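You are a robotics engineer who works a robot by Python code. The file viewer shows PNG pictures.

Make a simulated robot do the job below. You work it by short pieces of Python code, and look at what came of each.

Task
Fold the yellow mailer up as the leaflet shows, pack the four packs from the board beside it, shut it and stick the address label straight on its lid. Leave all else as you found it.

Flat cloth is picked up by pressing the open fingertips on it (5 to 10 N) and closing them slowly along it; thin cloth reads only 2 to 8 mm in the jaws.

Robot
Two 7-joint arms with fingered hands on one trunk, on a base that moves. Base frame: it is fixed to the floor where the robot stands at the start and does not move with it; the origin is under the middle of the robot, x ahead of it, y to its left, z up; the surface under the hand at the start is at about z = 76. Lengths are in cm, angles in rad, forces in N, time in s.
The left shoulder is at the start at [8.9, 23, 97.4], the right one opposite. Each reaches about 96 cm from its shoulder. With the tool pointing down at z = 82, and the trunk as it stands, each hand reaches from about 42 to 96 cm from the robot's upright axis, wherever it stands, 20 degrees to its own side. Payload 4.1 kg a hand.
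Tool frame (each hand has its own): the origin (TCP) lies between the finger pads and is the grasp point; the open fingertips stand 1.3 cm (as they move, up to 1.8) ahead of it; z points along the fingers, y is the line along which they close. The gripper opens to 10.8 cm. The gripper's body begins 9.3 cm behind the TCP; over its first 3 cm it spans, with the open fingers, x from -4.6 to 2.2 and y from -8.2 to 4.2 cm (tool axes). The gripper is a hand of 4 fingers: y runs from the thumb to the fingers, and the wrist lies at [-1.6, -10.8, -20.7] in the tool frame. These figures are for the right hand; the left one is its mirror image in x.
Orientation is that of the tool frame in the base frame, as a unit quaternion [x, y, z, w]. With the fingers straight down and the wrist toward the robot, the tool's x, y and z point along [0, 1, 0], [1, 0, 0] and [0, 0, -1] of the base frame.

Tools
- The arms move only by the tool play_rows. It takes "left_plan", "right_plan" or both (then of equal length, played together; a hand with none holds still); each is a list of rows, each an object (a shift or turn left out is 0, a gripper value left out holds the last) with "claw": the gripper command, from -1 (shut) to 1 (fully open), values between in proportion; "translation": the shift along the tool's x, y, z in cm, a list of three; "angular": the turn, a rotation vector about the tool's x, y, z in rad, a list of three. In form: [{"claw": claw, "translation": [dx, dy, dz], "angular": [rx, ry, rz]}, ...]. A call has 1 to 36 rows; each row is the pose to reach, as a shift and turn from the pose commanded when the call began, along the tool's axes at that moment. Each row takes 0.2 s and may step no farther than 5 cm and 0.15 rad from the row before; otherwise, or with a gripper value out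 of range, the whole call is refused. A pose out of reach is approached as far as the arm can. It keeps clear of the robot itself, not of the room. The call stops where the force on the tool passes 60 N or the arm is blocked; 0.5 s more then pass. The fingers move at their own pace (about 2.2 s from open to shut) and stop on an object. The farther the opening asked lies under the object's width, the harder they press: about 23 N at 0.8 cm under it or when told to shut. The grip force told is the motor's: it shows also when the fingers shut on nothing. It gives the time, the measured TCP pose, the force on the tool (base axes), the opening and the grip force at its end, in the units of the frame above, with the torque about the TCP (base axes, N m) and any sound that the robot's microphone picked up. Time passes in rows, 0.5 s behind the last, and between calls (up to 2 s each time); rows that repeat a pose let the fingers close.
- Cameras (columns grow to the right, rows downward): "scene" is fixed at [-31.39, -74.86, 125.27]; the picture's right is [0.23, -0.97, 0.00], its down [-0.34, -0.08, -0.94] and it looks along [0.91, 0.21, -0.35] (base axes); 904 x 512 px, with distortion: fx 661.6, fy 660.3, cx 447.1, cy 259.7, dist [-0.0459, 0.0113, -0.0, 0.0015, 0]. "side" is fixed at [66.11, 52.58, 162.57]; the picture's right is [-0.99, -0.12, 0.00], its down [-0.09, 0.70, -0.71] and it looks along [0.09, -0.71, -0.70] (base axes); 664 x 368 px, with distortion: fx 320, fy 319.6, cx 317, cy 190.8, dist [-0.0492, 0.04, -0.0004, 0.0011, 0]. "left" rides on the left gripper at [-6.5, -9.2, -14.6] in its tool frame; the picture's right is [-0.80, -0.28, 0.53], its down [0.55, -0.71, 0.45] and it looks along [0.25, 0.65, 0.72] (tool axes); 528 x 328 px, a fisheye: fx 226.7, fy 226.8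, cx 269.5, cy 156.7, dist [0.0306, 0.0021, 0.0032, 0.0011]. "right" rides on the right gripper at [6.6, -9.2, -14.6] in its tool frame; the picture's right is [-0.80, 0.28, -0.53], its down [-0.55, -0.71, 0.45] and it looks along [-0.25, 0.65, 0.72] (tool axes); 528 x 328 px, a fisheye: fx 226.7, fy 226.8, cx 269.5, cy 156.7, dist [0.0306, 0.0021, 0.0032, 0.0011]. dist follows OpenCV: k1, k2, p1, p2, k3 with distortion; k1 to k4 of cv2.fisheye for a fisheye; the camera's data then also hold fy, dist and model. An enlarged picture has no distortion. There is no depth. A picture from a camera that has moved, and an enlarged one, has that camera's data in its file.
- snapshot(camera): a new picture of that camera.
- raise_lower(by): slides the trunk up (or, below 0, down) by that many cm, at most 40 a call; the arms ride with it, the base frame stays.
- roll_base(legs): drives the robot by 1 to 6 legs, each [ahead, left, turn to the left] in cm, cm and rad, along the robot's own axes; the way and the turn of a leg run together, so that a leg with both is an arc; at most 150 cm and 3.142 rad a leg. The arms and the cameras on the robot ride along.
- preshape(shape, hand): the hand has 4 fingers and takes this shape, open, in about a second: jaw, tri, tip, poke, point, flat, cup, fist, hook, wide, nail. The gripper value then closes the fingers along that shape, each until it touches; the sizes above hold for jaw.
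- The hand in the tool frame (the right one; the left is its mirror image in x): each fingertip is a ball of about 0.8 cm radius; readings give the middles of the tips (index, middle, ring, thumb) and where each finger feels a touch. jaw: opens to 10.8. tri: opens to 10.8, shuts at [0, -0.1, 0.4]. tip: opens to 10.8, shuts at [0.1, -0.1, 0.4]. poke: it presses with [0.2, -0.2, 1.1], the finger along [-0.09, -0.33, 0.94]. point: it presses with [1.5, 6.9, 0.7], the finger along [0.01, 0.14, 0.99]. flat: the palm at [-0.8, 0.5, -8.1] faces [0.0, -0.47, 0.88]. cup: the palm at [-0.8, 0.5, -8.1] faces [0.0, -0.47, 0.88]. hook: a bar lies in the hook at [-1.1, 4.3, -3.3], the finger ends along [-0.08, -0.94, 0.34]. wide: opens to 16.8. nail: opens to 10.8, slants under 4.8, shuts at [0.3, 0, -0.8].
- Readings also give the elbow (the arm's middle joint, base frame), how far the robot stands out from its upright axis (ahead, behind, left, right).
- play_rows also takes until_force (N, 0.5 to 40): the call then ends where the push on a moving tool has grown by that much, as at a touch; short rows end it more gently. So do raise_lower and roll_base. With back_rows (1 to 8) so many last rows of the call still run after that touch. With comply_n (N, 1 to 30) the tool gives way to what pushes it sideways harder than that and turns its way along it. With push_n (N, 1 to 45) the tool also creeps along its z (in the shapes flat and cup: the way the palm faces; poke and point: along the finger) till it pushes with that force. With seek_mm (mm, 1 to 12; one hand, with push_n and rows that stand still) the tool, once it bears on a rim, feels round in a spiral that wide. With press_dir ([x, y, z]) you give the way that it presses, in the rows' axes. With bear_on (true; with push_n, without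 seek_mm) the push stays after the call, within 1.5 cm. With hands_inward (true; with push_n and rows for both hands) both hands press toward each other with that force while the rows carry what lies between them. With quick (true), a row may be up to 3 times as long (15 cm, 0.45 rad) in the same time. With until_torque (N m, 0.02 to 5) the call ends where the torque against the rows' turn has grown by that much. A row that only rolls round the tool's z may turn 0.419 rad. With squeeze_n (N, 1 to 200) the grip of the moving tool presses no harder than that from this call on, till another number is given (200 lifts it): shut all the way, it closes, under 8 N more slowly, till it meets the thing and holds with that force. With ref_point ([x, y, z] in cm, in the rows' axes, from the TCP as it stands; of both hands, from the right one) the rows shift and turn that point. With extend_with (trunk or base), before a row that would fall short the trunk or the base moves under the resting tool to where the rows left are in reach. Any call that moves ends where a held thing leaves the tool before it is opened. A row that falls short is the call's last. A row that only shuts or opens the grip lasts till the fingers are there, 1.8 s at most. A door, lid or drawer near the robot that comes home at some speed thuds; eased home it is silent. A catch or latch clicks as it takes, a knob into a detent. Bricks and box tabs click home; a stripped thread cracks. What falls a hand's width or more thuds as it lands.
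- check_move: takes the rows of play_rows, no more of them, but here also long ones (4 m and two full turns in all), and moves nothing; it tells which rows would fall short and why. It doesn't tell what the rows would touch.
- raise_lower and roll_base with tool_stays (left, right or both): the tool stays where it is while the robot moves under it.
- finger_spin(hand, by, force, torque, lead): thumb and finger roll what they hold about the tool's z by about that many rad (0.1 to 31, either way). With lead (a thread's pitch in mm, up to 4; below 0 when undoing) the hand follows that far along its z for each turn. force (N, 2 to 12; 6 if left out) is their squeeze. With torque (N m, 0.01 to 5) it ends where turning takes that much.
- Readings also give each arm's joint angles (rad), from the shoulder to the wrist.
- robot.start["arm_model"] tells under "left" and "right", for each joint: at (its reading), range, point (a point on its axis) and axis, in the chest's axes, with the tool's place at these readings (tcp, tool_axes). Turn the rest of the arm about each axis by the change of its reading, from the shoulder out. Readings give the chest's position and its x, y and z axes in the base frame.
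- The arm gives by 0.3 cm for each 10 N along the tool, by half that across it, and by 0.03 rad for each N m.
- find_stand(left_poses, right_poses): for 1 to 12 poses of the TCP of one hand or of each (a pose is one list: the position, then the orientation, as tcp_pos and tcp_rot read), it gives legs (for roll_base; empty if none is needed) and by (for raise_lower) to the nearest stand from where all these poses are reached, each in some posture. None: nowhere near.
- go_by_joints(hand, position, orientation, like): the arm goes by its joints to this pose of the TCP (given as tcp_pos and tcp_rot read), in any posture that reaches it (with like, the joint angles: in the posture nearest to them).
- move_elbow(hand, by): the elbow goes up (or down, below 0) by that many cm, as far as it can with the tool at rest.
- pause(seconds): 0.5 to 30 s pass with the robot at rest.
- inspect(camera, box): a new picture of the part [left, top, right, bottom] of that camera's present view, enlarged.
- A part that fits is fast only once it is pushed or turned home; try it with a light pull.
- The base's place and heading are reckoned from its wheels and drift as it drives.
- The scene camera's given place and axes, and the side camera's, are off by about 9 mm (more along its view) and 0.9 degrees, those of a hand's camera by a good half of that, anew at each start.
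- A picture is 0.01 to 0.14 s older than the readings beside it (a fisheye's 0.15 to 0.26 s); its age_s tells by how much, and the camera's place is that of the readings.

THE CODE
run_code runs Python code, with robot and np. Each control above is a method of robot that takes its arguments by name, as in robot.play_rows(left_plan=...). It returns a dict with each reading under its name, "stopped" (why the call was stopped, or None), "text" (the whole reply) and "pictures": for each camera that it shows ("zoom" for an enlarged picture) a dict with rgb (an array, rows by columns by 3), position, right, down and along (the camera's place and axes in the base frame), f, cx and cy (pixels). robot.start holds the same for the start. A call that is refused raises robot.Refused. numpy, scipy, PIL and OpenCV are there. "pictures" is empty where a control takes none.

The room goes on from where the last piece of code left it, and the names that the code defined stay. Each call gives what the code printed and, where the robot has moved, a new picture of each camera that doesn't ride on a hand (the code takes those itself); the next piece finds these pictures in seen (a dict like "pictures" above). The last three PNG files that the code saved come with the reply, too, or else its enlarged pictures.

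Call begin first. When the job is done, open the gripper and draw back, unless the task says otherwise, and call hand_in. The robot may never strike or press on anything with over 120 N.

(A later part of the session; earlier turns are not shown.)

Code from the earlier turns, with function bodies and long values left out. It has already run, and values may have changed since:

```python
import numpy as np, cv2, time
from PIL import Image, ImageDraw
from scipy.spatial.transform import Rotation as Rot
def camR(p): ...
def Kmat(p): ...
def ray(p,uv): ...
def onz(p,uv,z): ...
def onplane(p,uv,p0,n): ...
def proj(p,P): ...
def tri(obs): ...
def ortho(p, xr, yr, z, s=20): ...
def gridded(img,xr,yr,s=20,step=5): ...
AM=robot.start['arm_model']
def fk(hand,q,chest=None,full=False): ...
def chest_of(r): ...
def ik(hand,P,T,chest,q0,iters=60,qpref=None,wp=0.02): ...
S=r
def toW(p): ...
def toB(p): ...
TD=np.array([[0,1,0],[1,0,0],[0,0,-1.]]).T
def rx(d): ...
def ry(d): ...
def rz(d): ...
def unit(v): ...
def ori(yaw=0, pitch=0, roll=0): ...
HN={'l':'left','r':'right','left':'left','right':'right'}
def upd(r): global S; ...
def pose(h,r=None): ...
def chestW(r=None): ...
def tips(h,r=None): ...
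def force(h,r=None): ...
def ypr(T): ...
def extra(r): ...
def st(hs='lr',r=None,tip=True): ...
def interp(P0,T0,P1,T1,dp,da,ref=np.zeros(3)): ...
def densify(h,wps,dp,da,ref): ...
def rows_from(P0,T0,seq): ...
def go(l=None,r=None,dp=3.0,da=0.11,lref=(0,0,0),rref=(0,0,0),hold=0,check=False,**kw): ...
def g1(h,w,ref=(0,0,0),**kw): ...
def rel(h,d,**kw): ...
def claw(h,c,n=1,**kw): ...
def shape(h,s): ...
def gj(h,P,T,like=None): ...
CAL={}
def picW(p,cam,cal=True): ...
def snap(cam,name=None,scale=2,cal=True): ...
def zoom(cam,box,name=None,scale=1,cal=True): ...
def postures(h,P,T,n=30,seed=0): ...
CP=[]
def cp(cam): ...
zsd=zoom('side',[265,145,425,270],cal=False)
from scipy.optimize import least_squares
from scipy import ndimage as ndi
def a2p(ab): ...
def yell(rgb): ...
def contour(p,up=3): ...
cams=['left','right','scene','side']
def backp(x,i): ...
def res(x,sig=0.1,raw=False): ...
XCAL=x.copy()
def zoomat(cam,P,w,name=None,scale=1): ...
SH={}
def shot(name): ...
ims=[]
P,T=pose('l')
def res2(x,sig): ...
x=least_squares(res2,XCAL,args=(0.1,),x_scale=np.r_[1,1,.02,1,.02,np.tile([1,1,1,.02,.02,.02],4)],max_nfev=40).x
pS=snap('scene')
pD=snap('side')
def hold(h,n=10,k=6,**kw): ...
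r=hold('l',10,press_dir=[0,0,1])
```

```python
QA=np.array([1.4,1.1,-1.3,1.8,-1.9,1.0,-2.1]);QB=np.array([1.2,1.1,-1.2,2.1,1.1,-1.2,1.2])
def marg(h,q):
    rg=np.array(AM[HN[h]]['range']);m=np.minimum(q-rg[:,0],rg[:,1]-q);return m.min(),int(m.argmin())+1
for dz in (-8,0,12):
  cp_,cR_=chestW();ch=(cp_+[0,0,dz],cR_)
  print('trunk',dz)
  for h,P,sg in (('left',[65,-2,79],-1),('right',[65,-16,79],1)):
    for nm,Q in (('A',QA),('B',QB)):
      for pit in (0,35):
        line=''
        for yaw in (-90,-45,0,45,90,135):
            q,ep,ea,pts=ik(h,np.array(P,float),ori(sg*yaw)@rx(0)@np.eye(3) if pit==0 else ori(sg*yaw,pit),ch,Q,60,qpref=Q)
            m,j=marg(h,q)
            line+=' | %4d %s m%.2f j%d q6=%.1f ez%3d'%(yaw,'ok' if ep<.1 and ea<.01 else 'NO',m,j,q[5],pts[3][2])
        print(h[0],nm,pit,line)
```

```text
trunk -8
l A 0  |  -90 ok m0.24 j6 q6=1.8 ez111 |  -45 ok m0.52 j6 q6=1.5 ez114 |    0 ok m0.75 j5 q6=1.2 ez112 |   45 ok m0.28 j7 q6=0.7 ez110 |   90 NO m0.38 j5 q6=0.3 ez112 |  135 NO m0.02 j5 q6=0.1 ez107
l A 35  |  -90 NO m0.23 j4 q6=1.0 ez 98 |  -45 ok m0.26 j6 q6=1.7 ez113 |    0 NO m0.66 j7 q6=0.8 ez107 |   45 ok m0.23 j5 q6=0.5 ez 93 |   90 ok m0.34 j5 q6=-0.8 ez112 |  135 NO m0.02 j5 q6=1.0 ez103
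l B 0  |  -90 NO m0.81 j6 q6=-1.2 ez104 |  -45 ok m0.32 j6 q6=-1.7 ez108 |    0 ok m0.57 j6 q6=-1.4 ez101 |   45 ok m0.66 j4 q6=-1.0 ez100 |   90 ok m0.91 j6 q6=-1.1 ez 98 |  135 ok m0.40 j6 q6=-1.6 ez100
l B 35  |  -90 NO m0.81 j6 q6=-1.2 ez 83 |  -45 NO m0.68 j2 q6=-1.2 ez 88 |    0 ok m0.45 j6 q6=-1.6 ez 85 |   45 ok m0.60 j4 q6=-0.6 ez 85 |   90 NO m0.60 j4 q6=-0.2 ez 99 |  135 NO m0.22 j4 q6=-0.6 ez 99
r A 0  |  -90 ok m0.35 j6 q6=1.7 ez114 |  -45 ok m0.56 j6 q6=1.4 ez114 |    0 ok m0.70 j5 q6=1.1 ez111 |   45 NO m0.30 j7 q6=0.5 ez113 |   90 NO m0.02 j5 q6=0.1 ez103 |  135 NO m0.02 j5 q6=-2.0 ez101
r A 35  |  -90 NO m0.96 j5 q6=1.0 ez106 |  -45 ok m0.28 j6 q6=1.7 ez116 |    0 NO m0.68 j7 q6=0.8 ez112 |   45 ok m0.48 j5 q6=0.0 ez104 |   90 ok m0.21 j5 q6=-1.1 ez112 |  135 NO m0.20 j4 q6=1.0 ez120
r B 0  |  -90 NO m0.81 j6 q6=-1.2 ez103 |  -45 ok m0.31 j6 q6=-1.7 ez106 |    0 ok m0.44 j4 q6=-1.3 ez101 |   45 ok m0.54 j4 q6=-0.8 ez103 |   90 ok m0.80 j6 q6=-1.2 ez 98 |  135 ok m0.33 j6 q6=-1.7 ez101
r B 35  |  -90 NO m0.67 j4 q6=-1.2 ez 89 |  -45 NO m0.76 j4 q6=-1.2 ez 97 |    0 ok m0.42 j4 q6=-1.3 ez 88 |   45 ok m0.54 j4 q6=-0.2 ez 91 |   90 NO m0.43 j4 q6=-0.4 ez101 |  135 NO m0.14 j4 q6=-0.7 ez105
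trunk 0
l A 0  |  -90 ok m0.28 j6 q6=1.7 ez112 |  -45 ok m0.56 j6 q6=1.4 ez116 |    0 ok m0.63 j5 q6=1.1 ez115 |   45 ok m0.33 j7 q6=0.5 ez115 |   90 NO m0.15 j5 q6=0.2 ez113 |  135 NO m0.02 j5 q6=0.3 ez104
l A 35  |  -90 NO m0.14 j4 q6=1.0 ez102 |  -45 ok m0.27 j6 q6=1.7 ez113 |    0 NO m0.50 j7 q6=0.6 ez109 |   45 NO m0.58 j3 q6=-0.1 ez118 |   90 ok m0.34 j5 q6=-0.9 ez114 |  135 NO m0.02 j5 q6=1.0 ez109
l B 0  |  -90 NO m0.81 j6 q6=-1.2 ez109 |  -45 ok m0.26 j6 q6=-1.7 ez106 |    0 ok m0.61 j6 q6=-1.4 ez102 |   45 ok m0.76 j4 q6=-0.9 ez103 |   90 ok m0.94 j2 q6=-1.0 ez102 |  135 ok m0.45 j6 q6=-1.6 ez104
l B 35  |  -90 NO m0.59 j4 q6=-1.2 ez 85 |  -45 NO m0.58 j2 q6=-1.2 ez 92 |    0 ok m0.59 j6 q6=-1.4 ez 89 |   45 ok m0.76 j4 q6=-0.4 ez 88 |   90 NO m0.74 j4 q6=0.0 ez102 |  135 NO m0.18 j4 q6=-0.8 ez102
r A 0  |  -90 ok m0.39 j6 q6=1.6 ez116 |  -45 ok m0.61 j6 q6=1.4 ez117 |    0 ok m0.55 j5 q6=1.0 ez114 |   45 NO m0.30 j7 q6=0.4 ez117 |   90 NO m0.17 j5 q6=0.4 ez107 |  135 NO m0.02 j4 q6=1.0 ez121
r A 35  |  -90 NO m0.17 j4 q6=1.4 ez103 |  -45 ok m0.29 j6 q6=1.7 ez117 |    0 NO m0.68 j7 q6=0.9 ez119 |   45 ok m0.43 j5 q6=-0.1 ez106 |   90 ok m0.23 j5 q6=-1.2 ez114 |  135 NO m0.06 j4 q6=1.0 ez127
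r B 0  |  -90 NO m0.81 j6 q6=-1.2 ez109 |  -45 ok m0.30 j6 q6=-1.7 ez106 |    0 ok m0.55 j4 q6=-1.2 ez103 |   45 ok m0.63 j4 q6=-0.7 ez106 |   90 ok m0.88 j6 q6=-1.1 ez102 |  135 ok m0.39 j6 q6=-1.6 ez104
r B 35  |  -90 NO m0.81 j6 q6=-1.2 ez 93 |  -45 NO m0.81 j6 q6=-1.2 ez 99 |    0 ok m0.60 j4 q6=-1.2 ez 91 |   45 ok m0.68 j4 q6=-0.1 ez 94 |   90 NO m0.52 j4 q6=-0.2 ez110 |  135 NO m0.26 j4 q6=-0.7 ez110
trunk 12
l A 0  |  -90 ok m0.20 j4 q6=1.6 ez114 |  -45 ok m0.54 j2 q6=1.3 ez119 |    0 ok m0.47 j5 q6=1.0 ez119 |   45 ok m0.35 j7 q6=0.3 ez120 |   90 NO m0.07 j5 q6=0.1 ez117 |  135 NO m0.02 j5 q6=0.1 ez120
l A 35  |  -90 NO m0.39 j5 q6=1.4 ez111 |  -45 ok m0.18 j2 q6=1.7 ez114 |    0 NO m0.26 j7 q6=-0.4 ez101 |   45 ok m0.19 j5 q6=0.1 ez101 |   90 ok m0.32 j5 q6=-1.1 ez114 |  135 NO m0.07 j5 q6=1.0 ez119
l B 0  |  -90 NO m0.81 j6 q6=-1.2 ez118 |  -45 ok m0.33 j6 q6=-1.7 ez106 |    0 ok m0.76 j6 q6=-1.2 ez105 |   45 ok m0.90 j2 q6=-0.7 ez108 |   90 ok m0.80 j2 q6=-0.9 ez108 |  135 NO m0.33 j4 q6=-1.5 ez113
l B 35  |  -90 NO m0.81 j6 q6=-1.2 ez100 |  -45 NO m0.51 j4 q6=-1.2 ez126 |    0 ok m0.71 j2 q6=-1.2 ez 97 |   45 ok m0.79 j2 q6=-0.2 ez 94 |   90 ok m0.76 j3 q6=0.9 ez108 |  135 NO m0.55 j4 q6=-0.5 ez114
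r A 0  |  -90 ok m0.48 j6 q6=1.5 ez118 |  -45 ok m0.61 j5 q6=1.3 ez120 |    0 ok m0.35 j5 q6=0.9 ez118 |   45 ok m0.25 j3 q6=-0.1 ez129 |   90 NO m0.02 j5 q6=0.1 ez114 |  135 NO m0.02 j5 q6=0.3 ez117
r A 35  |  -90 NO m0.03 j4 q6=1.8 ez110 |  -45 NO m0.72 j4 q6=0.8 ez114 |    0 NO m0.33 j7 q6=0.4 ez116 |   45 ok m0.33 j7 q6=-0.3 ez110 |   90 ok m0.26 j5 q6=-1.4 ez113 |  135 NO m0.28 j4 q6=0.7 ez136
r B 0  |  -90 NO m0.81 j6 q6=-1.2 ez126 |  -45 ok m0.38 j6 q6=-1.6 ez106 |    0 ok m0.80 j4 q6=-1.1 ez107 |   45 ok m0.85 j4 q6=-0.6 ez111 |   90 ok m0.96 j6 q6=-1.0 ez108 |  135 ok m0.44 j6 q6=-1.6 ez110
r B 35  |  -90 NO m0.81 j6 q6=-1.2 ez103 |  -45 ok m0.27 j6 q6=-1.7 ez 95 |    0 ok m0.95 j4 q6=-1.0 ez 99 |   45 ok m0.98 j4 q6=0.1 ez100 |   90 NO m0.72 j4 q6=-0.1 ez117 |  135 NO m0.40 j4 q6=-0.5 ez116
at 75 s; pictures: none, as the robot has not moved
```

```python
_go=go
def go(*a,**k):
    res=_go(*a,**k)
    if not k.get('check') and 'out of reach' in res['text']:
        print([l for l in res['text'].split('\n') if 'out of reach' in l]); raise RuntimeError('fell short')
    return res
_extra=extra
def extra(r): return [l for l in _extra(r) if 'joints allow' not in l and not l.startswith('stopped in row')]
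go(l=([55,20,110],ori(-10)),r=([55,-30,110],ori(10)))
upd(robot.raise_lower(by=5))
for h in 'lr':
    P,T=pose(h);q,ep,ea,pts=ik(HN[h],P,T,chestW(),QB,80,qpref=QB);print(q,ep,ea)
    try: gj(h,P,T,like=q)
    except robot.Refused as e: print(e)
st()
```

```text
[ 1.54  1.37 -1.16  2.4   1.3  -1.33  1.28] 5.859285502108464e-14 4.4218377071547113e-16
[ 1.33  1.63 -1.01  2.38  1.38 -1.19  1.01] 1.5888218580782548e-14 2.5969328429293395e-16
l P [ 55.05  19.76 114.63] ypr [-10.   -0.5   0. ] F [ 0.   0.9 -1.1] w 0.04 gf 0.1 poke q [ 1.51  1.37 -1.13  2.41  1.3  -1.34  1.28] elb [ 30.  54. 131.]
   tips [[55.0, 19.5, 114.3], [54.86, 20.8, 119.75], [54.86, 22.5, 120.57], [54.72, 19.26, 119.08]]
r P [ 54.84 -29.95 114.8 ] ypr [ 9.8 -0.1 -0.2] F [-0.4 -0.3 -0.3] w 5.35 gf 0.0 nail q [ 1.31  1.62 -0.97  2.38  1.38 -1.22  1.02] elb [ 21. -59. 131.]
   tips [[58.35, -29.39, 115.21], [54.57, -30.97, 119.87], [54.44, -32.66, 120.84], [51.38, -30.78, 115.37]]
at 88 s; pictures: scene, side
```

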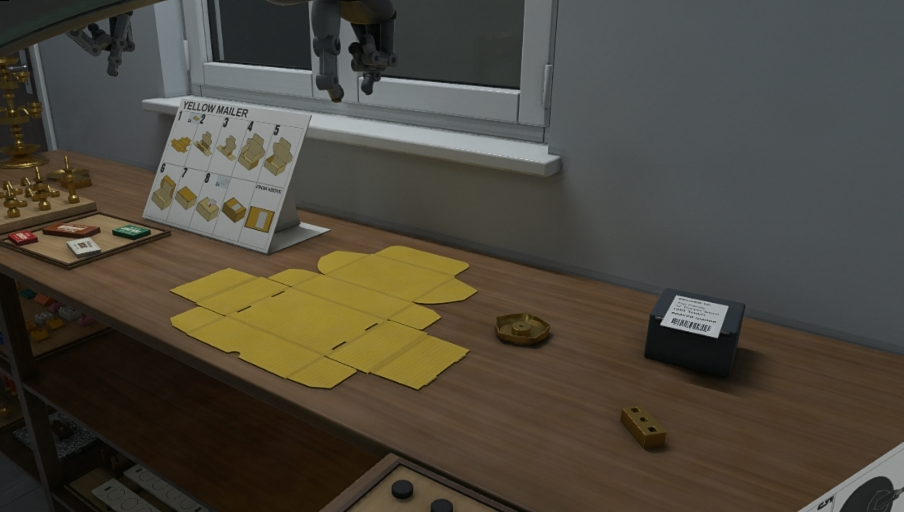

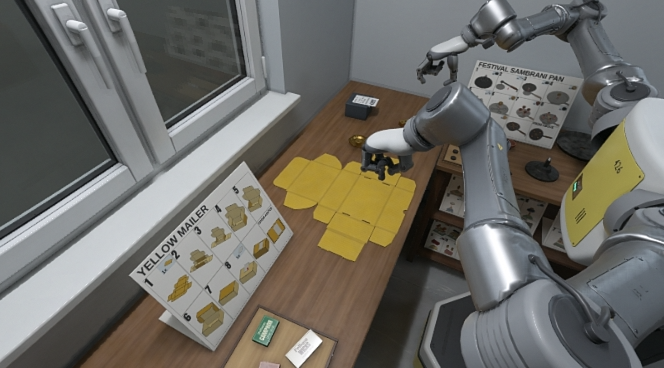

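```python
ZT=76.08
go(l=[([62,2,98],ori(-50)),([66,-2.5,81],ori(-75))],r=([56,-26,98],ori(10)))
r=go(l=([66,-2.5,76],ori(-75)),dp=0.4,until_force=2); st('l')
r=hold('l',10,press_dir=[0,0,1]); st('l')
TH=np.array(S['right_fingertips'][3])
go(r=([48.8,-16,80],ori(0,15)),rref=TH,check=True)
go(r=([48.8,-16,80],ori(0,15)),rref=TH); st('r')
r=go(r=([48.8,-16,76.2],ori(0,15)),rref=TH,dp=0.3,until_force=2); st()
zoomat('scene',[51,-16,78],20,'a.png',1.3); snap('left','b.png'); snap('right','c.png')
```

```text
l P [65.99 -2.45 77.57] ypr [-74.9  -0.1  -0.2] F [-0.1  0.4  1.6] w 0.04 gf 0.1 poke q [ 1.18  0.55 -1.45  1.49  1.41 -0.64 -0.18] elb [ 44.  34. 110.]
   tips [[65.8, -2.55, 77.3], [66.86, -1.8, 82.69], [68.41, -1.07, 83.49], [65.41, -2.34, 82.02]]
   >> stopped in row 12 (left hand): the force on the tool changed by as much as was asked; the commanded pose now lies on the row's line, as far along as the tool got ['left_touch: [[-0.51, 0.41, 1.21], -, -, -]']
l P [65.94 -2.51 77.31] ypr [-75.    0.3   0. ] F [ 0.4 -0.9  9.7] w 0.04 gf 0.1 poke q [ 1.17  0.55 -1.45  1.48  1.41 -0.63 -0.19] elb [ 44.  34. 109.]
   tips [[65.54, -2.4, 77.11], [66.78, -1.83, 82.43], [68.33, -1.1, 83.24], [65.18, -2.3, 81.72]]
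   >> None ['left_mean force: [-0.26, -0.84, 7.81]', 'left_touch: [[-0.54, 0.2, 1.06], -, -, -]', 'right_mean force: [-0.11, 0.12, -0.09]']
every row is in reach
right fingertips at the last pose, as now bent (base frame): [[46.5, -34.4, 81.7], [41.5, -33.6, 85.1], [40.4, -35.0, 85.9], [40.1, -32.2, 80.0]]
r P [ 52.26 -15.86  80.15] ypr [ 0.1 15.  -0.4] F [ 0.3 -0.3  0.2] w 5.35 gf 0.1 nail q [ 0.59  0.89 -1.38  2.23 -0.2  -1.42  1.64] elb [ 28. -50. 100.]
   tips [[55.58, -15.89, 81.47], [50.52, -16.82, 84.94], [49.87, -18.46, 85.77], [48.69, -16.1, 79.78]]
   >> None ['left_touch: [[-0.54, 0.32, 1.15], -, -, -]']
l P [66.07 -2.52 77.34] ypr [-75.1   0.2  -0.1] F [ 0.2 -2.  10.5] w 0.04 gf 0.1 poke q [ 1.17  0.55 -1.44  1.47  1.42 -0.63 -0.2 ] elb [ 44.  34. 110.]
   tips [[65.75, -2.39, 77.1], [66.93, -1.84, 82.46], [68.47, -1.12, 83.26], [65.38, -2.23, 81.69]]
r P [ 52.59 -15.8   77.27] ypr [ 0.2 15.3  0.1] F [ 0.4 -0.6  0.2] w 5.35 gf 0.0 nail q [ 0.56  0.87 -1.4   2.15 -0.25 -1.35  1.67] elb [ 27. -50.  99.]
   tips [[55.91, -15.84, 78.6], [50.82, -16.8, 82.04], [50.18, -18.45, 82.85], [49.02, -16.04, 76.88]]
   >> stopped in row 12 (right hand): the force on the tool changed by as much as was asked; the commanded pose now lies on the row's line, as far along as the tool got ['left_touch: [[-0.61, 0.18, 1.09], -, -, -]']
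at 102 s; pictures: scene, side, a.png, b.png, c.png
```

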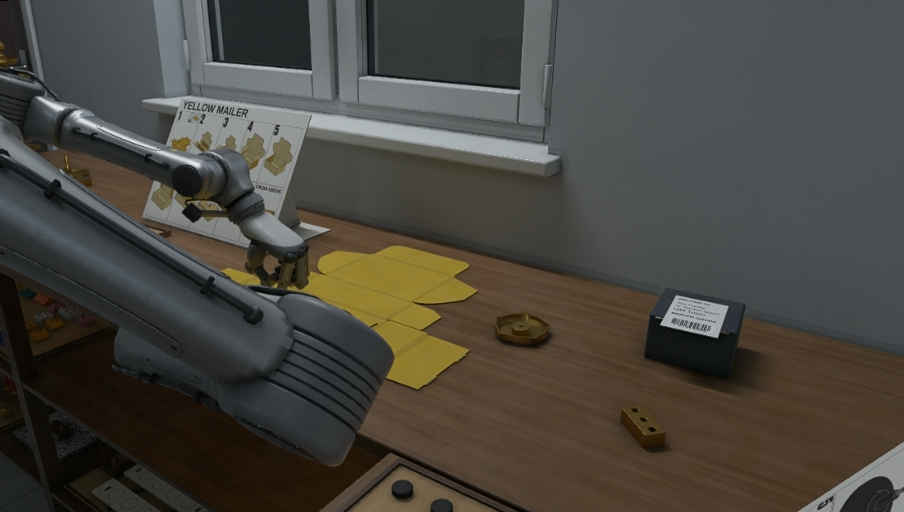

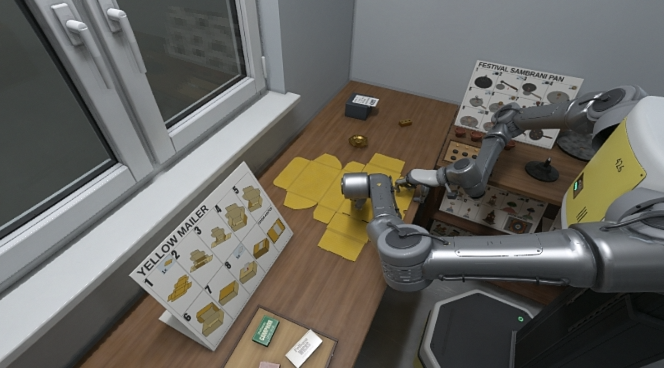

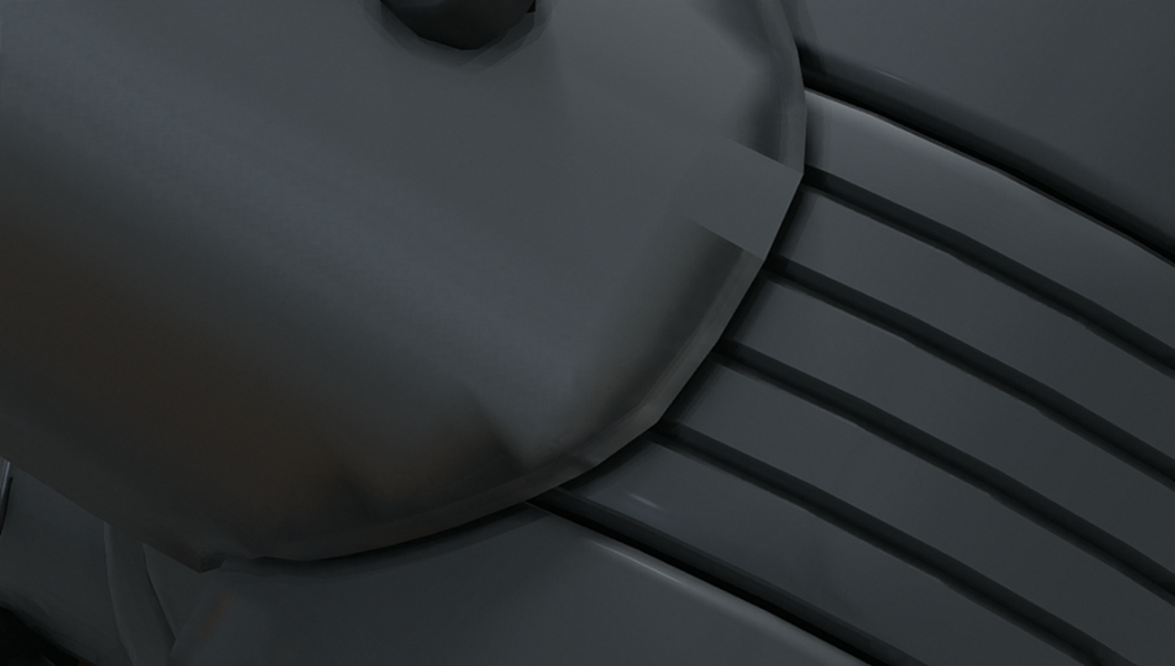

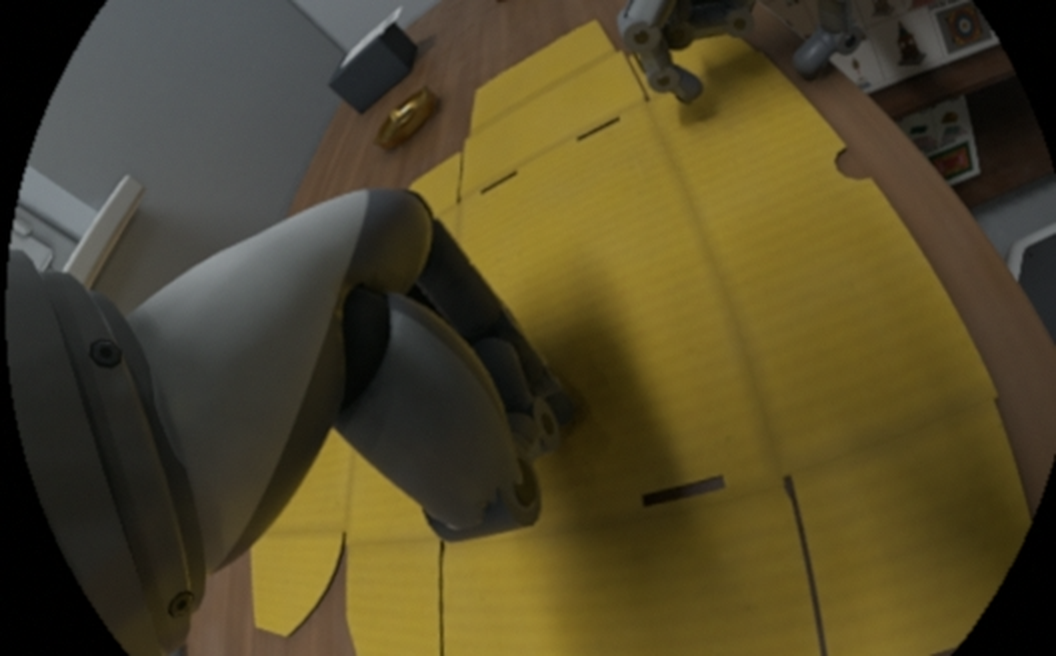

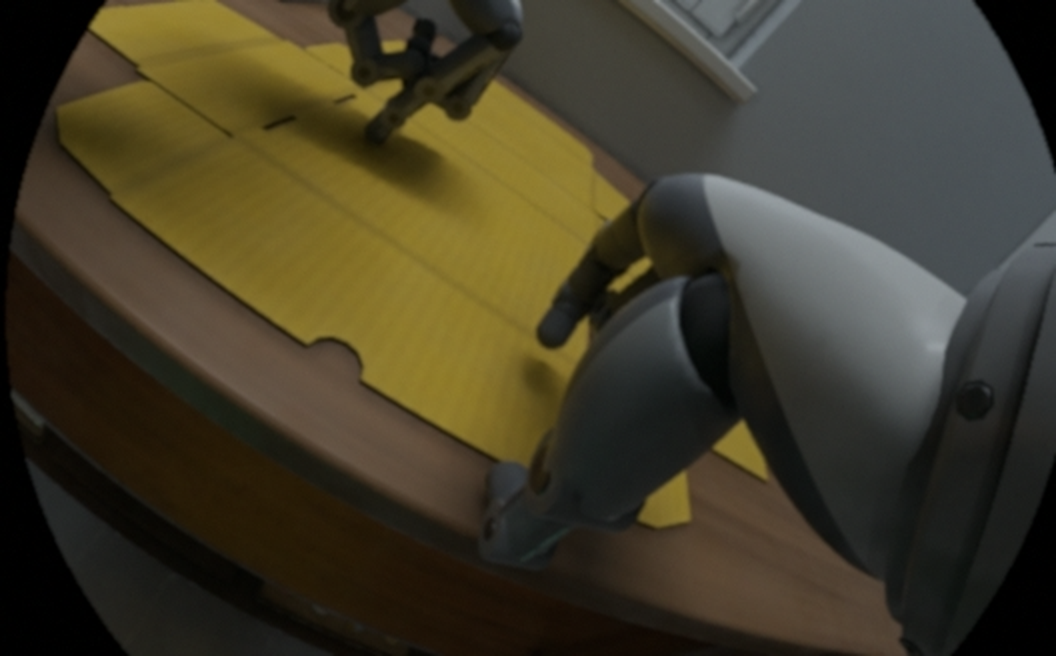

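```python
rel('r',[0,0,0.6])
r=upd(robot.move_elbow(hand='right',by=20)); st('r')
def tdir(h,d): return [float(v) for v in pose(h)[1].T@unit(d)]
def mf(h,r=None):
    r=r or S; k=HN[h]+'_mean force'
    return toW(r[k] if k in r else r[HN[h]+'_force'])
r=upd(robot.play_rows(right_plan=[{}]*8,push_n=2,press_dir=tdir('r',[0,0,-1]))); st('r')
for i in range(5):
    r=rel('r',[0.3,0,0],hold=3,push_n=2,press_dir=tdir('r',[0,0,-1])); print(tips('r')[3],mf('r'),mf('l'),r.get('right_touch'))
zoomat('scene',[51,-16,78],16,'a.png',1.3); snap('left','b.png'); snap('right','c.png')
```

```text
r P [ 52.4  -15.81  77.84] ypr [ 0.1 15.1  0.3] F [-0.1 -0.3  0.4] w 5.35 gf 0.0 nail q [ 1.4   0.77 -2.4   2.18 -0.12 -1.39  2.55] elb [ 43. -40. 119.]
   tips [[55.72, -15.85, 79.16], [50.65, -16.82, 82.61], [50.01, -18.48, 83.42], [48.83, -16.04, 77.47]]
   >> None ['left_touch: [[-0.48, 0.35, 1.09], -, -, -]']
r P [ 52.49 -15.64  77.46] ypr [ 0.3 14.9  0.4] F [-0.2  0.3 -0.6] w 5.35 gf 0.0 nail q [ 1.39  0.76 -2.4   2.16 -0.12 -1.38  2.55] elb [ 43. -41. 118.]
   tips [[55.81, -15.67, 78.77], [50.76, -16.66, 82.24], [50.12, -18.32, 83.05], [48.91, -15.88, 77.1]]
   >> None ['left_mean force: [-0.15, 2.64, 10.89]', 'left_touch: [[-0.48, 0.37, 1.18], -, -, -]', 'right_mean force: [-0.07, -0.06, -0.03]']
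[ 49.11 -16.18  76.86] [-0.23  0.13  0.95] [-1.23  2.55 10.97] [None, None, None, [0.2, -3.39, 0.37]]
[ 49.41 -16.19  77.04] [-0.97  0.43  2.97] [ 0.72 -1.7   8.25] [None, None, None, [0.24, -3.4, 0.52]]
[ 49.67 -16.19  77.06] [-0.68  0.19  1.14] [ 1.6  -2.35  8.52] [None, None, None, [-0.02, -3.32, 0.43]]
[ 49.82 -16.24  76.91] [-3.49 -0.14  3.66] [ 2.81 -1.96  9.5 ] [None, None, None, [-0.25, -3.5, 0.37]]
[ 50.3  -15.94  77.06] [-3.9  -1.13  1.16] [ 2.78 -0.84  8.52] [None, None, None, [-0.82, -3.02, 0.28]]
at 113 s; pictures: scene, side, a.png, b.png, c.png
```

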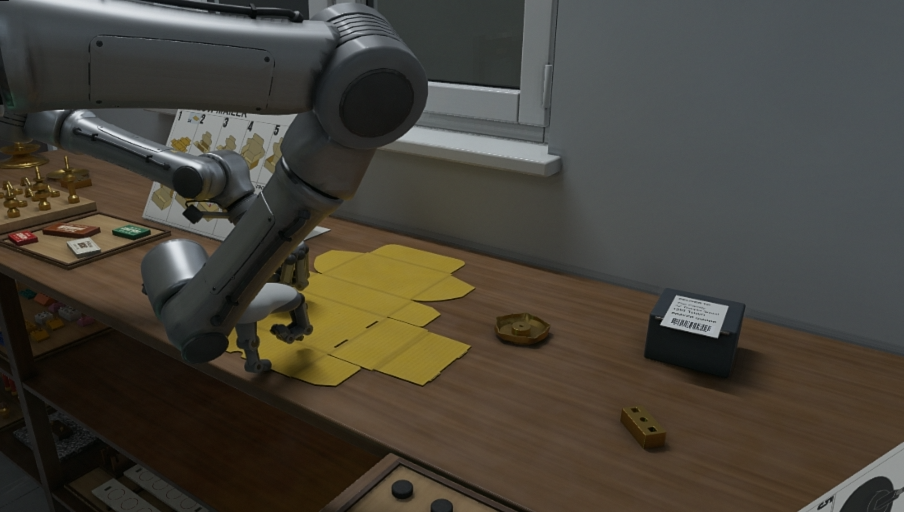

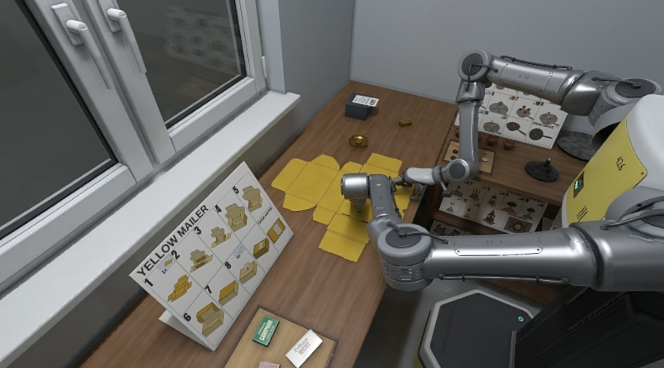

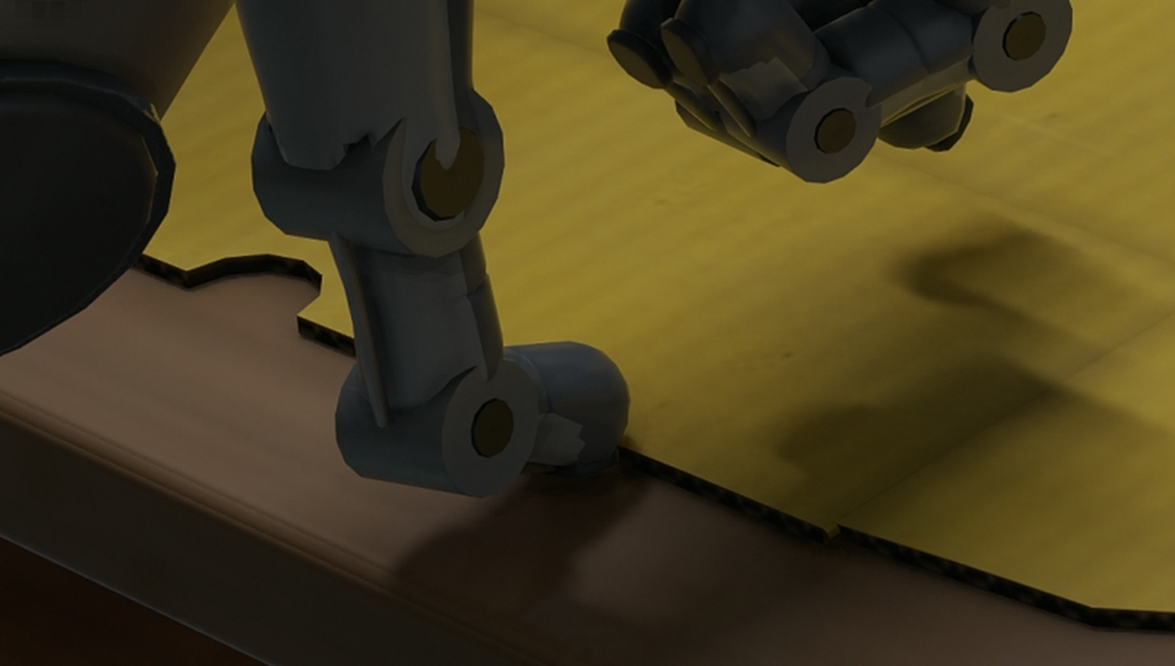

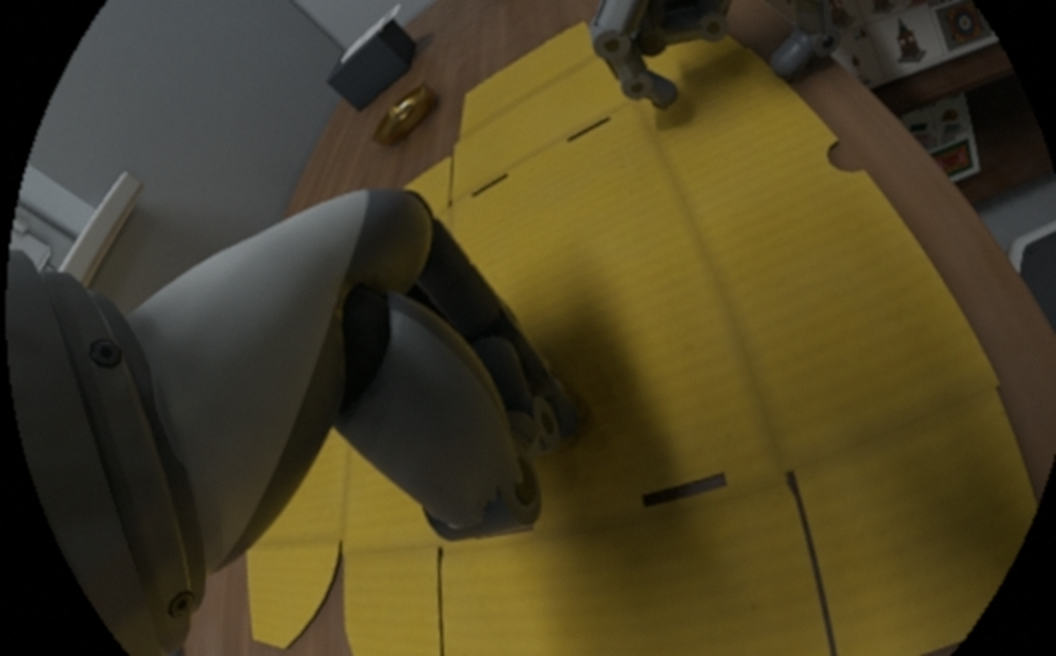

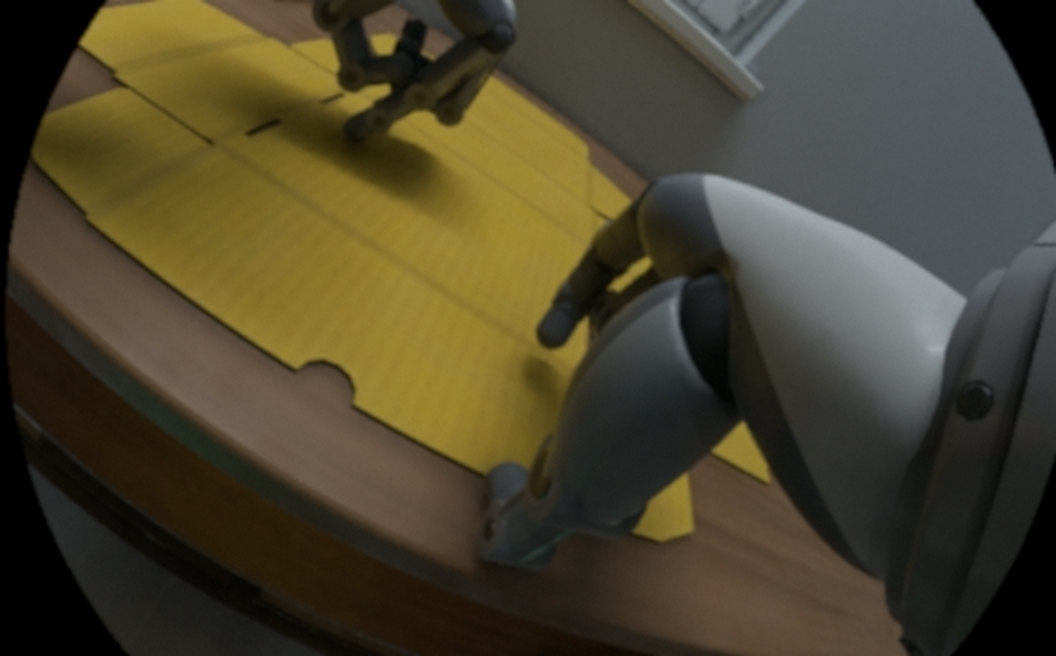

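```python
for i in range(4):
    r=rel('r',[0.05,0,0.3],hold=2); print(tips('r')[3],mf('r'),mf('l'),r.get('right_touch'))
zoomat('scene',[51,-16,78],16,'a.png',1.3)
```

```text
[ 50.6  -16.05  77.32] [-0.65  0.29 -0.11] [ 1.99 -0.64  9.49] None
[ 50.6  -15.94  77.69] [ 0.27 -0.09  0.17] [ 2.37 -0.38 10.81] None
[ 50.62 -16.07  78.01] [ 0.17  0.23 -0.03] [ 2.89 -0.35  9.73] None
[ 50.75 -16.16  78.32] [ 0.12 -0.02  0.23] [ 2.33 -0.41  9.89] None
at 116 s; pictures: scene, side, a.png
```

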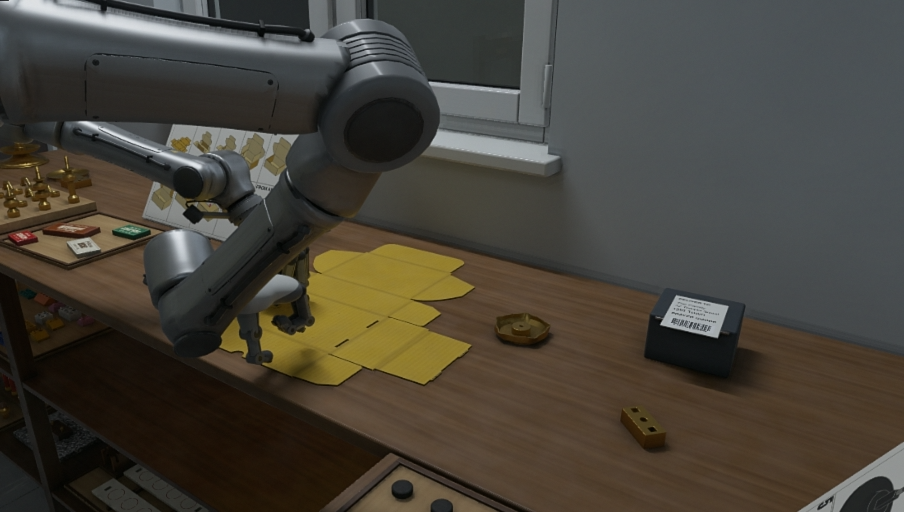

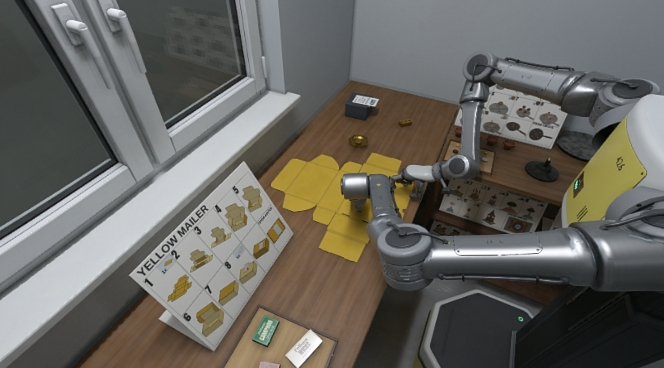

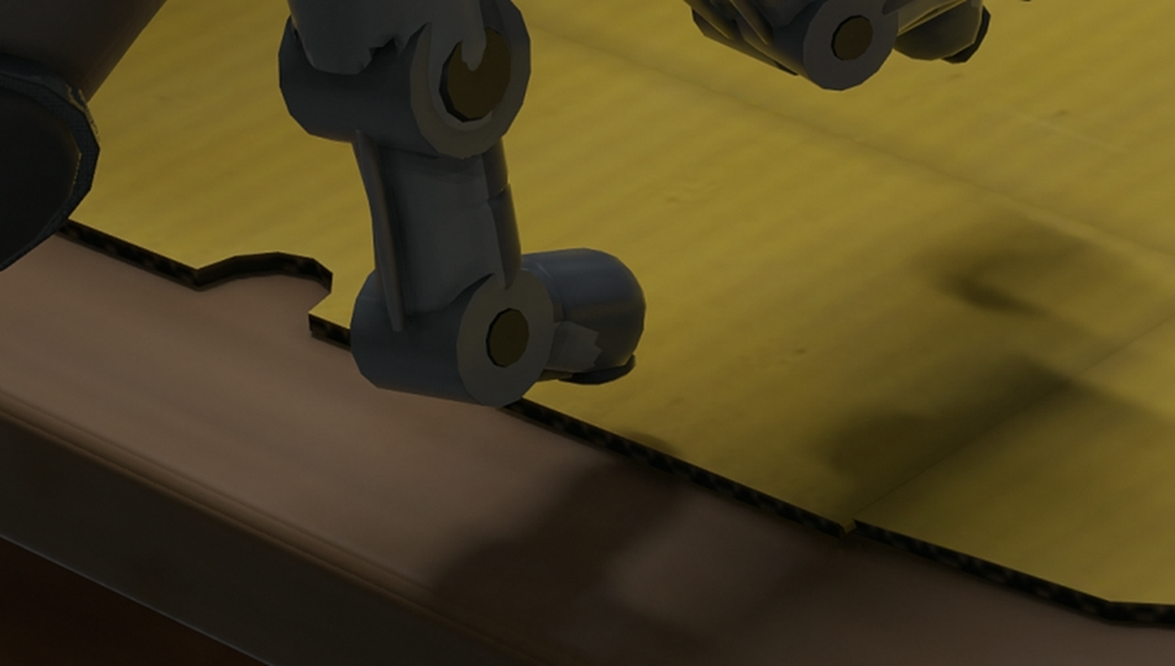

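```python
def calp(p):
    q=dict(p);R=camR(q);c=CAL[q['cam']]
    q['position']=q['position']+R@c[:3]; R=R@Rot.from_rotvec(c[3:6]).as_matrix()
    q['right'],q['down'],q['along']=R.T; return q
import matplotlib; matplotlib.use('Agg'); import matplotlib.pyplot as plt
fig,ax=plt.subplots(3,1,figsize=(18,11))
for p in (calp(zsd),calp(CP[0])):
    def prof(a0,a1,b0,b1,axis):
        A,B=np.meshgrid(np.arange(a0,a1,.025),np.arange(b0,b1,.025),indexing='ij')
        X=np.c_[A.ravel(),B.ravel(),np.zeros(A.size)]@rz(np.degrees(x[2])).T+[x[0],x[1],x[3]]
        uv=proj(p,X).astype(np.float32)
        g=cv2.remap(p['rgb'][...,1].astype(np.float32),uv[:,0].reshape(A.shape),uv[:,1].reshape(A.shape),cv2.INTER_LINEAR)
        return (A[:,0],g.mean(1)) if axis==0 else (B[0],g.mean(0))
    ax[0].plot(*prof(-16,37,-7,-3,0)); ax[1].plot(*prof(2.9,4.7,-29,29,1)); 
    ax[2].plot(*prof(9,13,-19,19,1)); ax[2].plot(*prof(21.5,25,-19,19,1))
for a in ax: a.grid(); a.set_ylim(80,175); a.locator_params(axis='x',nbins=60)
plt.tight_layout();plt.savefig('a.png',dpi=100);plt.close()
```

```text
Traceback (most recent call last):
  File "code23", line 6, in <module>
    import matplotlib; matplotlib.use('Agg'); import matplotlib.pyplot as plt
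    ^^^^^^^^^^^^^^^^^
ModuleNotFoundError: No module named 'matplotlib'
at 116 s; pictures: none, as the robot has not moved
```

```python
from scipy.signal import find_peaks
for p in (calp(zsd),calp(CP[0])):
    def prof(a0,a1,b0,b1,axis):
        A,B=np.meshgrid(np.arange(a0,a1,.025),np.arange(b0,b1,.025),indexing='ij')
        X=np.c_[A.ravel(),B.ravel(),np.zeros(A.size)]@rz(np.degrees(x[2])).T+[x[0],x[1],x[3]]
        uv=proj(p,X).astype(np.float32)
        f=p['rgb'].astype(np.float32)
        g=cv2.remap(f[...,1]-f[...,2],uv[:,0].reshape(A.shape),uv[:,1].reshape(A.shape),cv2.INTER_LINEAR)
        t,g=(A[:,0],g.mean(1)) if axis==0 else (B[0],g.mean(0))
        g=ndi.gaussian_filter1d(g,3)
        k,pp=find_peaks(-g,prominence=5); d=np.gradient(g);k2,_=find_peaks(np.abs(d),height=3)
        print('  dips',t[k].round(2).tolist(),'edges',t[k2].round(2).tolist())
    print(p['cam'])
    prof(-16,37,-7,-3,0);prof(2.9,4.7,-29,29,1);prof(5.5,6.3,-29,29,1);prof(9,13,-19,19,1);prof(21.5,25,-19,19,1);prof(30,33,-19,19,1);prof(-9,9,-19,-18.3,0)
```

```text
side
  dips [7.15, 14.93, 28.75] edges [35.95]
  dips [-19.13, -10.7, 10.65, 19.77] edges [-10.88, -10.53, 10.45, 10.92, 27.5]
  dips [-19.78, -11.3, 0.15, 11.32, 19.8] edges [27.4]
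  dips [-10.95, 4.12, 11.0] edges [17.72]
  dips [-10.13, 5.87, 10.27] edges [17.1]
  dips [0.85] edges [9.77]
  dips [] edges [-7.32, 7.25]
scene
  dips [-15.07, -7.07, 7.15, 14.9, 28.73] edges [-14.87]
  dips [-27.9, -19.9, -10.68, -5.08, 10.65, 19.62] edges [-27.73, -27.45, -10.9, -10.48, 10.47, 10.8]
  dips [-27.6, -19.9, -11.4, 0.22, 11.27, 19.65] edges [-27.4]
  dips [-17.98, -11.0, 3.42, 10.92] edges [-17.75, 17.7]
  dips [-17.33, -10.23, 10.2] edges [-17.13, 17.05]
  dips [-10.03, 0.05] edges [-9.83, 9.7]
  dips [-7.47] edges [-7.27, 7.28]
at 116 s; pictures: none, as the robot has not moved
```

```python
lib4 = r'''
ZT=76.08; ZM=ZT+0.15
BX=dict(u=65.16,v=-8.85,yaw=0.17,z=ZM,pitch=0,roll=0,F=0,B=0,L=0,T=0,DL=0,DR=0,EFL=0,EFR=0,EBL=0,EBR=0,SL=0,SR=0,RL=0,RR=0,IL=0,IR=0)
def hinge(par,p,ax,ang):
    R,t=par;Q=Rot.from_rotvec(np.array(ax,float)*np.radians(ang)).as_matrix();p=np.array(p,float)
    return R@Q,t+R@(p-Q@p)
def frames(b):
    f={};f['base']=(rz(b['yaw'])@ry(b['pitch'])@rx(b['roll']),np.array([b['u'],b['v'],b['z']]))
    f['F']=hinge(f['base'],[-7.12,0,0],[0,1,0],b['F']);f['B']=hinge(f['base'],[7.12,0,0],[0,-1,0],b['B'])
    f['L']=hinge(f['B'],[14.92,0,0],[0,-1,0],b['L']);f['T']=hinge(f['L'],[28.74,0,0],[0,-1,0],b['T'])
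    for s,n in ((1,'L'),(-1,'R')):
        f['D'+n]=hinge(f['L'],[0,s*10.2,0],[s,0,0],b['D'+n])
        f['EF'+n]=hinge(f['F'],[0,s*10.97,0],[s,0,0],b['EF'+n]);f['EB'+n]=hinge(f['B'],[0,s*10.97,0],[s,0,0],b['EB'+n])
        f['S'+n]=hinge(f['base'],[0,s*11.33,0],[s,0,0],b['S'+n]);f['R'+n]=hinge(f['S'+n],[0,s*19.13,0],[s,0,0],b['R'+n]);f['I'+n]=hinge(f['R'+n],[0,s*19.85,0],[s,0,0],b['I'+n])
    return f
PAN={'base':[(-7.12,-11.33),(-7.12,11.33),(7.12,11.33),(7.12,-11.33)],
'F':[(-7.12,-10.97),(-7.12,10.97),(-14.87,10.97),(-14.87,1.1),(-14.1,0.8),(-13.8,0),(-14.1,-0.8),(-14.87,-1.1),(-14.87,-10.97)],
'B':[(7.12,-10.97),(7.12,10.97),(14.92,10.97),(14.92,-10.97)],
'L':[(14.92,-10.2),(14.92,10.2),(28.74,10.2),(28.74,-10.2)],
'T':[(28.74,-9.72),(28.74,9.72),(33.7,9.72),(35.3,9.05),(35.95,7.45),(35.95,-7.45),(35.3,-9.05),(33.7,-9.72)]}
for s,n in ((1,'L'),(-1,'R')):
    PAN['D'+n]=[(a,s*b) for a,b in [(28.1,10.2),(25.65,17.1),(21.0,17.1),(19.1,15.85),(17.6,14.65),(16.45,13.4),(15.55,12.0),(15.15,10.8),(15.1,10.2)]]
    e=[(14.63,10.97),(14.38,15.17),(13.1,17.72),(7.88,17.72),(7.45,17.33),(7.45,10.97)]
    PAN['EB'+n]=[(a,s*b) for a,b in e];PAN['EF'+n]=[(-a,s*b) for a,b in e]
    PAN['S'+n]=[(a,s*b) for a,b in [(7.25,11.33),(7.25,19.13),(-7.25,19.13),(-7.25,11.33)]]
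    PAN['R'+n]=[(a,s*b) for a,b in [(6.85,19.13),(6.85,19.85),(-6.85,19.85),(-6.85,19.13)]]
    e=[(6.82,19.85),(6.55,27.42),(5.1,27.42),(4.95,27.73),(2.55,27.73),(2.4,27.42)]
    PAN['I'+n]=[(a,s*b) for a,b in e+[(-a,b) for a,b in e[::-1]]]
def bp(name,a,b,h=0,bx=None,**ch):
    R,t=frames({**(bx or BX),**ch})[name]; return R@np.array([a,b,h],float)+t
def bw(a,b,z,bx=None):
    # box frame (z above the table) -> W
    b_=bx or BX; return rz(b_['yaw'])@np.array([a,b,z],float)+np.array([b_['u'],b_['v'],ZT])
def wb(P,bx=None):
    b_=bx or BX; return (np.array(P)-np.array([b_['u'],b_['v'],ZT]))@rz(b_['yaw'])
def bo(yaw=0,pitch=0,roll=0): return ori(yaw+BX['yaw'],pitch,roll)
def outline(b,h=0.15,names=None):
    f=frames(b);o={}
    for k,pl in PAN.items():
        if names and k not in names: continue
        R,t=f[k];o[k]=np.c_[np.array(pl),np.full(len(pl),h)]@R.T+t
    return o
def overlay(p,b=None,scale=2,name=None,pts=None,names=None,gain=1.0):
    b=b or BX
    im=Image.fromarray(np.clip(p['rgb']*float(gain),0,255).astype(np.uint8)).resize((int(p['rgb'].shape[1]*scale),int(p['rgb'].shape[0]*scale)),Image.LANCZOS);d=ImageDraw.Draw(im)
    for k,X in outline(b,names=names).items():
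        X=np.vstack([np.linspace(X[i],X[(i+1)%len(X)],6) for i in range(len(X))])
        if 'fish' not in str(p.get('model','')) and ((X-p['position'])@p['along']).min()<1: continue
        d.line([tuple(q) for q in (proj(p,X)+0.5)*scale-0.5],fill=(0,255,255),width=1)
    if pts is not None:
        for q in (proj(p,pts)+0.5)*scale-0.5: d.ellipse([q[0]-2,q[1]-2,q[0]+2,q[1]+2],fill=(255,0,0))
    if name: im.save(name)
    return im
def fitpts(obs,keys,b=None,show=True):
    # obs: (pic, uv, panel, a, b)
    b=dict(b or BX)
    def f(x):
        bb={**b,**dict(zip(keys,x))};fr=frames(bb)
        return np.concatenate([(proj(p,fr[n][0]@np.array([a,c,0.1])+fr[n][1])[0]-np.array(uv))/p['f']*np.linalg.norm(p['position']-fr['base'][1]) for p,uv,n,a,c in obs])
    s=least_squares(f,[b[k] for k in keys])
    b.update(dict(zip(keys,[float(v) for v in s.x])))
    if show: print({k:round(b[k],2) for k in keys},'res',s.fun.round(2))
    return b
def edgeimg(p):
    f=p['rgb'].astype(np.float32)+3
    y=np.clip(((f[...,1]-f[...,2])/(f[...,1]+f[...,2])-0.15)/0.35,0,1)*np.clip(f[...,1]/35,0,1)
    return y
def silfit(pics,keys,b=None,iters=(14,9,6,4,3),show=True,names=None):
    # fit the model's outline to yellow / not yellow borders
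    b=dict(b or BX);Y=[cv2.GaussianBlur(edgeimg(p),(0,0),0.8) for p in pics]
    for rng in iters:
        obs=[];fr=frames(b)
        for p,y in zip(pics,Y):
            H,W=y.shape;m=np.zeros((H,W),np.uint8)
            ol=outline(b,0.1)
            for k,X in ol.items():
                X=np.vstack([np.linspace(X[i],X[(i+1)%len(X)],6) for i in range(len(X))])
                cv2.fillPoly(m,[np.round(np.clip(proj(p,X),-3000,3000)*8).astype(np.int32)],1,shift=3)
            for k,pl in PAN.items():
                if names and k not in names: continue
                pl=np.array(pl);R,t=fr[k];L=[];Dv=[]
                for i in range(len(pl)):
                    A,B_=pl[i],pl[(i+1)%len(pl)];n=max(1,int(np.linalg.norm(B_-A)/0.7))
                    for j in range(n): L.append(np.r_[A+(B_-A)*(j+.5)/n,0.1]);Dv.append(np.r_[unit(B_-A),0])
                L=np.array(L);Dv=np.array(Dv);X=L@R.T+t
                q=proj(p,X);tq=proj(p,(L+0.05*Dv)@R.T+t)-q;tq/=np.linalg.norm(tq,axis=1)[:,None]+1e-9;nq=np.c_[-tq[:,1],tq[:,0]]
                pc=p['f']/np.linalg.norm(X-p['position'],axis=1)
                for i in range(len(L)):
                    if not(5<q[i,0]<W-6 and 5<q[i,1]<H-6):continue
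                    mp,mm=[m[int(round(q[i,1]+s*3*nq[i,1])),int(round(q[i,0]+s*3*nq[i,0]))] for s in(1,-1)]
                    if mp==mm:continue
                    n=nq[i]*(1 if mm else -1)
                    w=max(3,rng*0.12*pc[i]);s=np.arange(-w,w+.01,0.5)
                    g=-np.gradient(ndi.map_coordinates(y,[q[i,1]+s*n[1],q[i,0]+s*n[0]],order=1,mode='nearest'))
                    j=np.argmax(g*np.exp(-(s/w)**2))
                    if g[j]<0.035 or j in(0,len(s)-1):continue
                    obs.append((id(p),k,L[i],q[i]+s[j]*n,n,pc[i]))
        grp={}
        for o in obs: grp.setdefault((o[0],o[1]),[]).append(o[2:])
        grp={k:[np.array(c) for c in zip(*v)] for k,v in grp.items()};PP={id(p):p for p in pics}
        x0=np.array([b[k] for k in keys],float)
        def f(x):
            fr=frames({**b,**dict(zip(keys,x))})
            return np.concatenate([((proj(PP[pi],L@fr[k][0].T+fr[k][1])-q)*n).sum(1)/pc for (pi,k),(L,q,n,pc) in grp.items()]+[(x-x0)*0.004])
        s=least_squares(f,x0,loss='cauchy',f_scale=0.03*rng);b.update(dict(zip(keys,[float(v) for v in s.x])))
    if show: print({k:round(b[k],2) for k in keys},'n',len(obs),'med',np.median(np.abs(s.fun)).round(3))
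    return b
'''
open('lib4.py','w').write(lib4); exec(lib4)
go(r=([56,-24,90],ori(15,5)))
p1=snap('right');p2=snap('left')
BX=silfit([p1,p2],['u','v','yaw'])
r=rel('l',[-6.2,2,0],dp=0.5,push_n=6,press_dir=tdir('l',[0,0,-1])); st('l')
BX['u']-=6.2;BX['v']+=2
p1=snap('right');p2=snap('left');p3=zoom('scene',[140,230,490,420])
BX=silfit([p1,p2],['u','v','yaw'],iters=(25,14,9,6,4,3))
overlay(p1,name='a.png');overlay(p2,name='b.png');overlay(p3,scale=1.3,name='c.png');
```

```text
{'u': 65.68, 'v': -8.71, 'yaw': 2.6} n 351 med 0.092
l P [59.91 -0.43 77.3 ] ypr [-75.    0.2   0. ] F [ 2.3 -0.6  7.2] w 0.04 gf 0.0 poke q [ 1.08  0.66 -1.46  1.73  1.15 -0.63  0.04] elb [ 41.  39. 108.]
   tips [[59.39, -0.06, 77.3], [60.75, 0.24, 82.42], [62.3, 0.97, 83.23], [59.24, -0.28, 81.7]]
   >> None ['left_touch: [[-0.65, -0.46, 0.86], -, -, -]']
{'u': 62.26, 'v': -8.66, 'yaw': 9.65} n 112 med 0.129
at 121 s; pictures: scene, side, a.png, b.png, c.png
```

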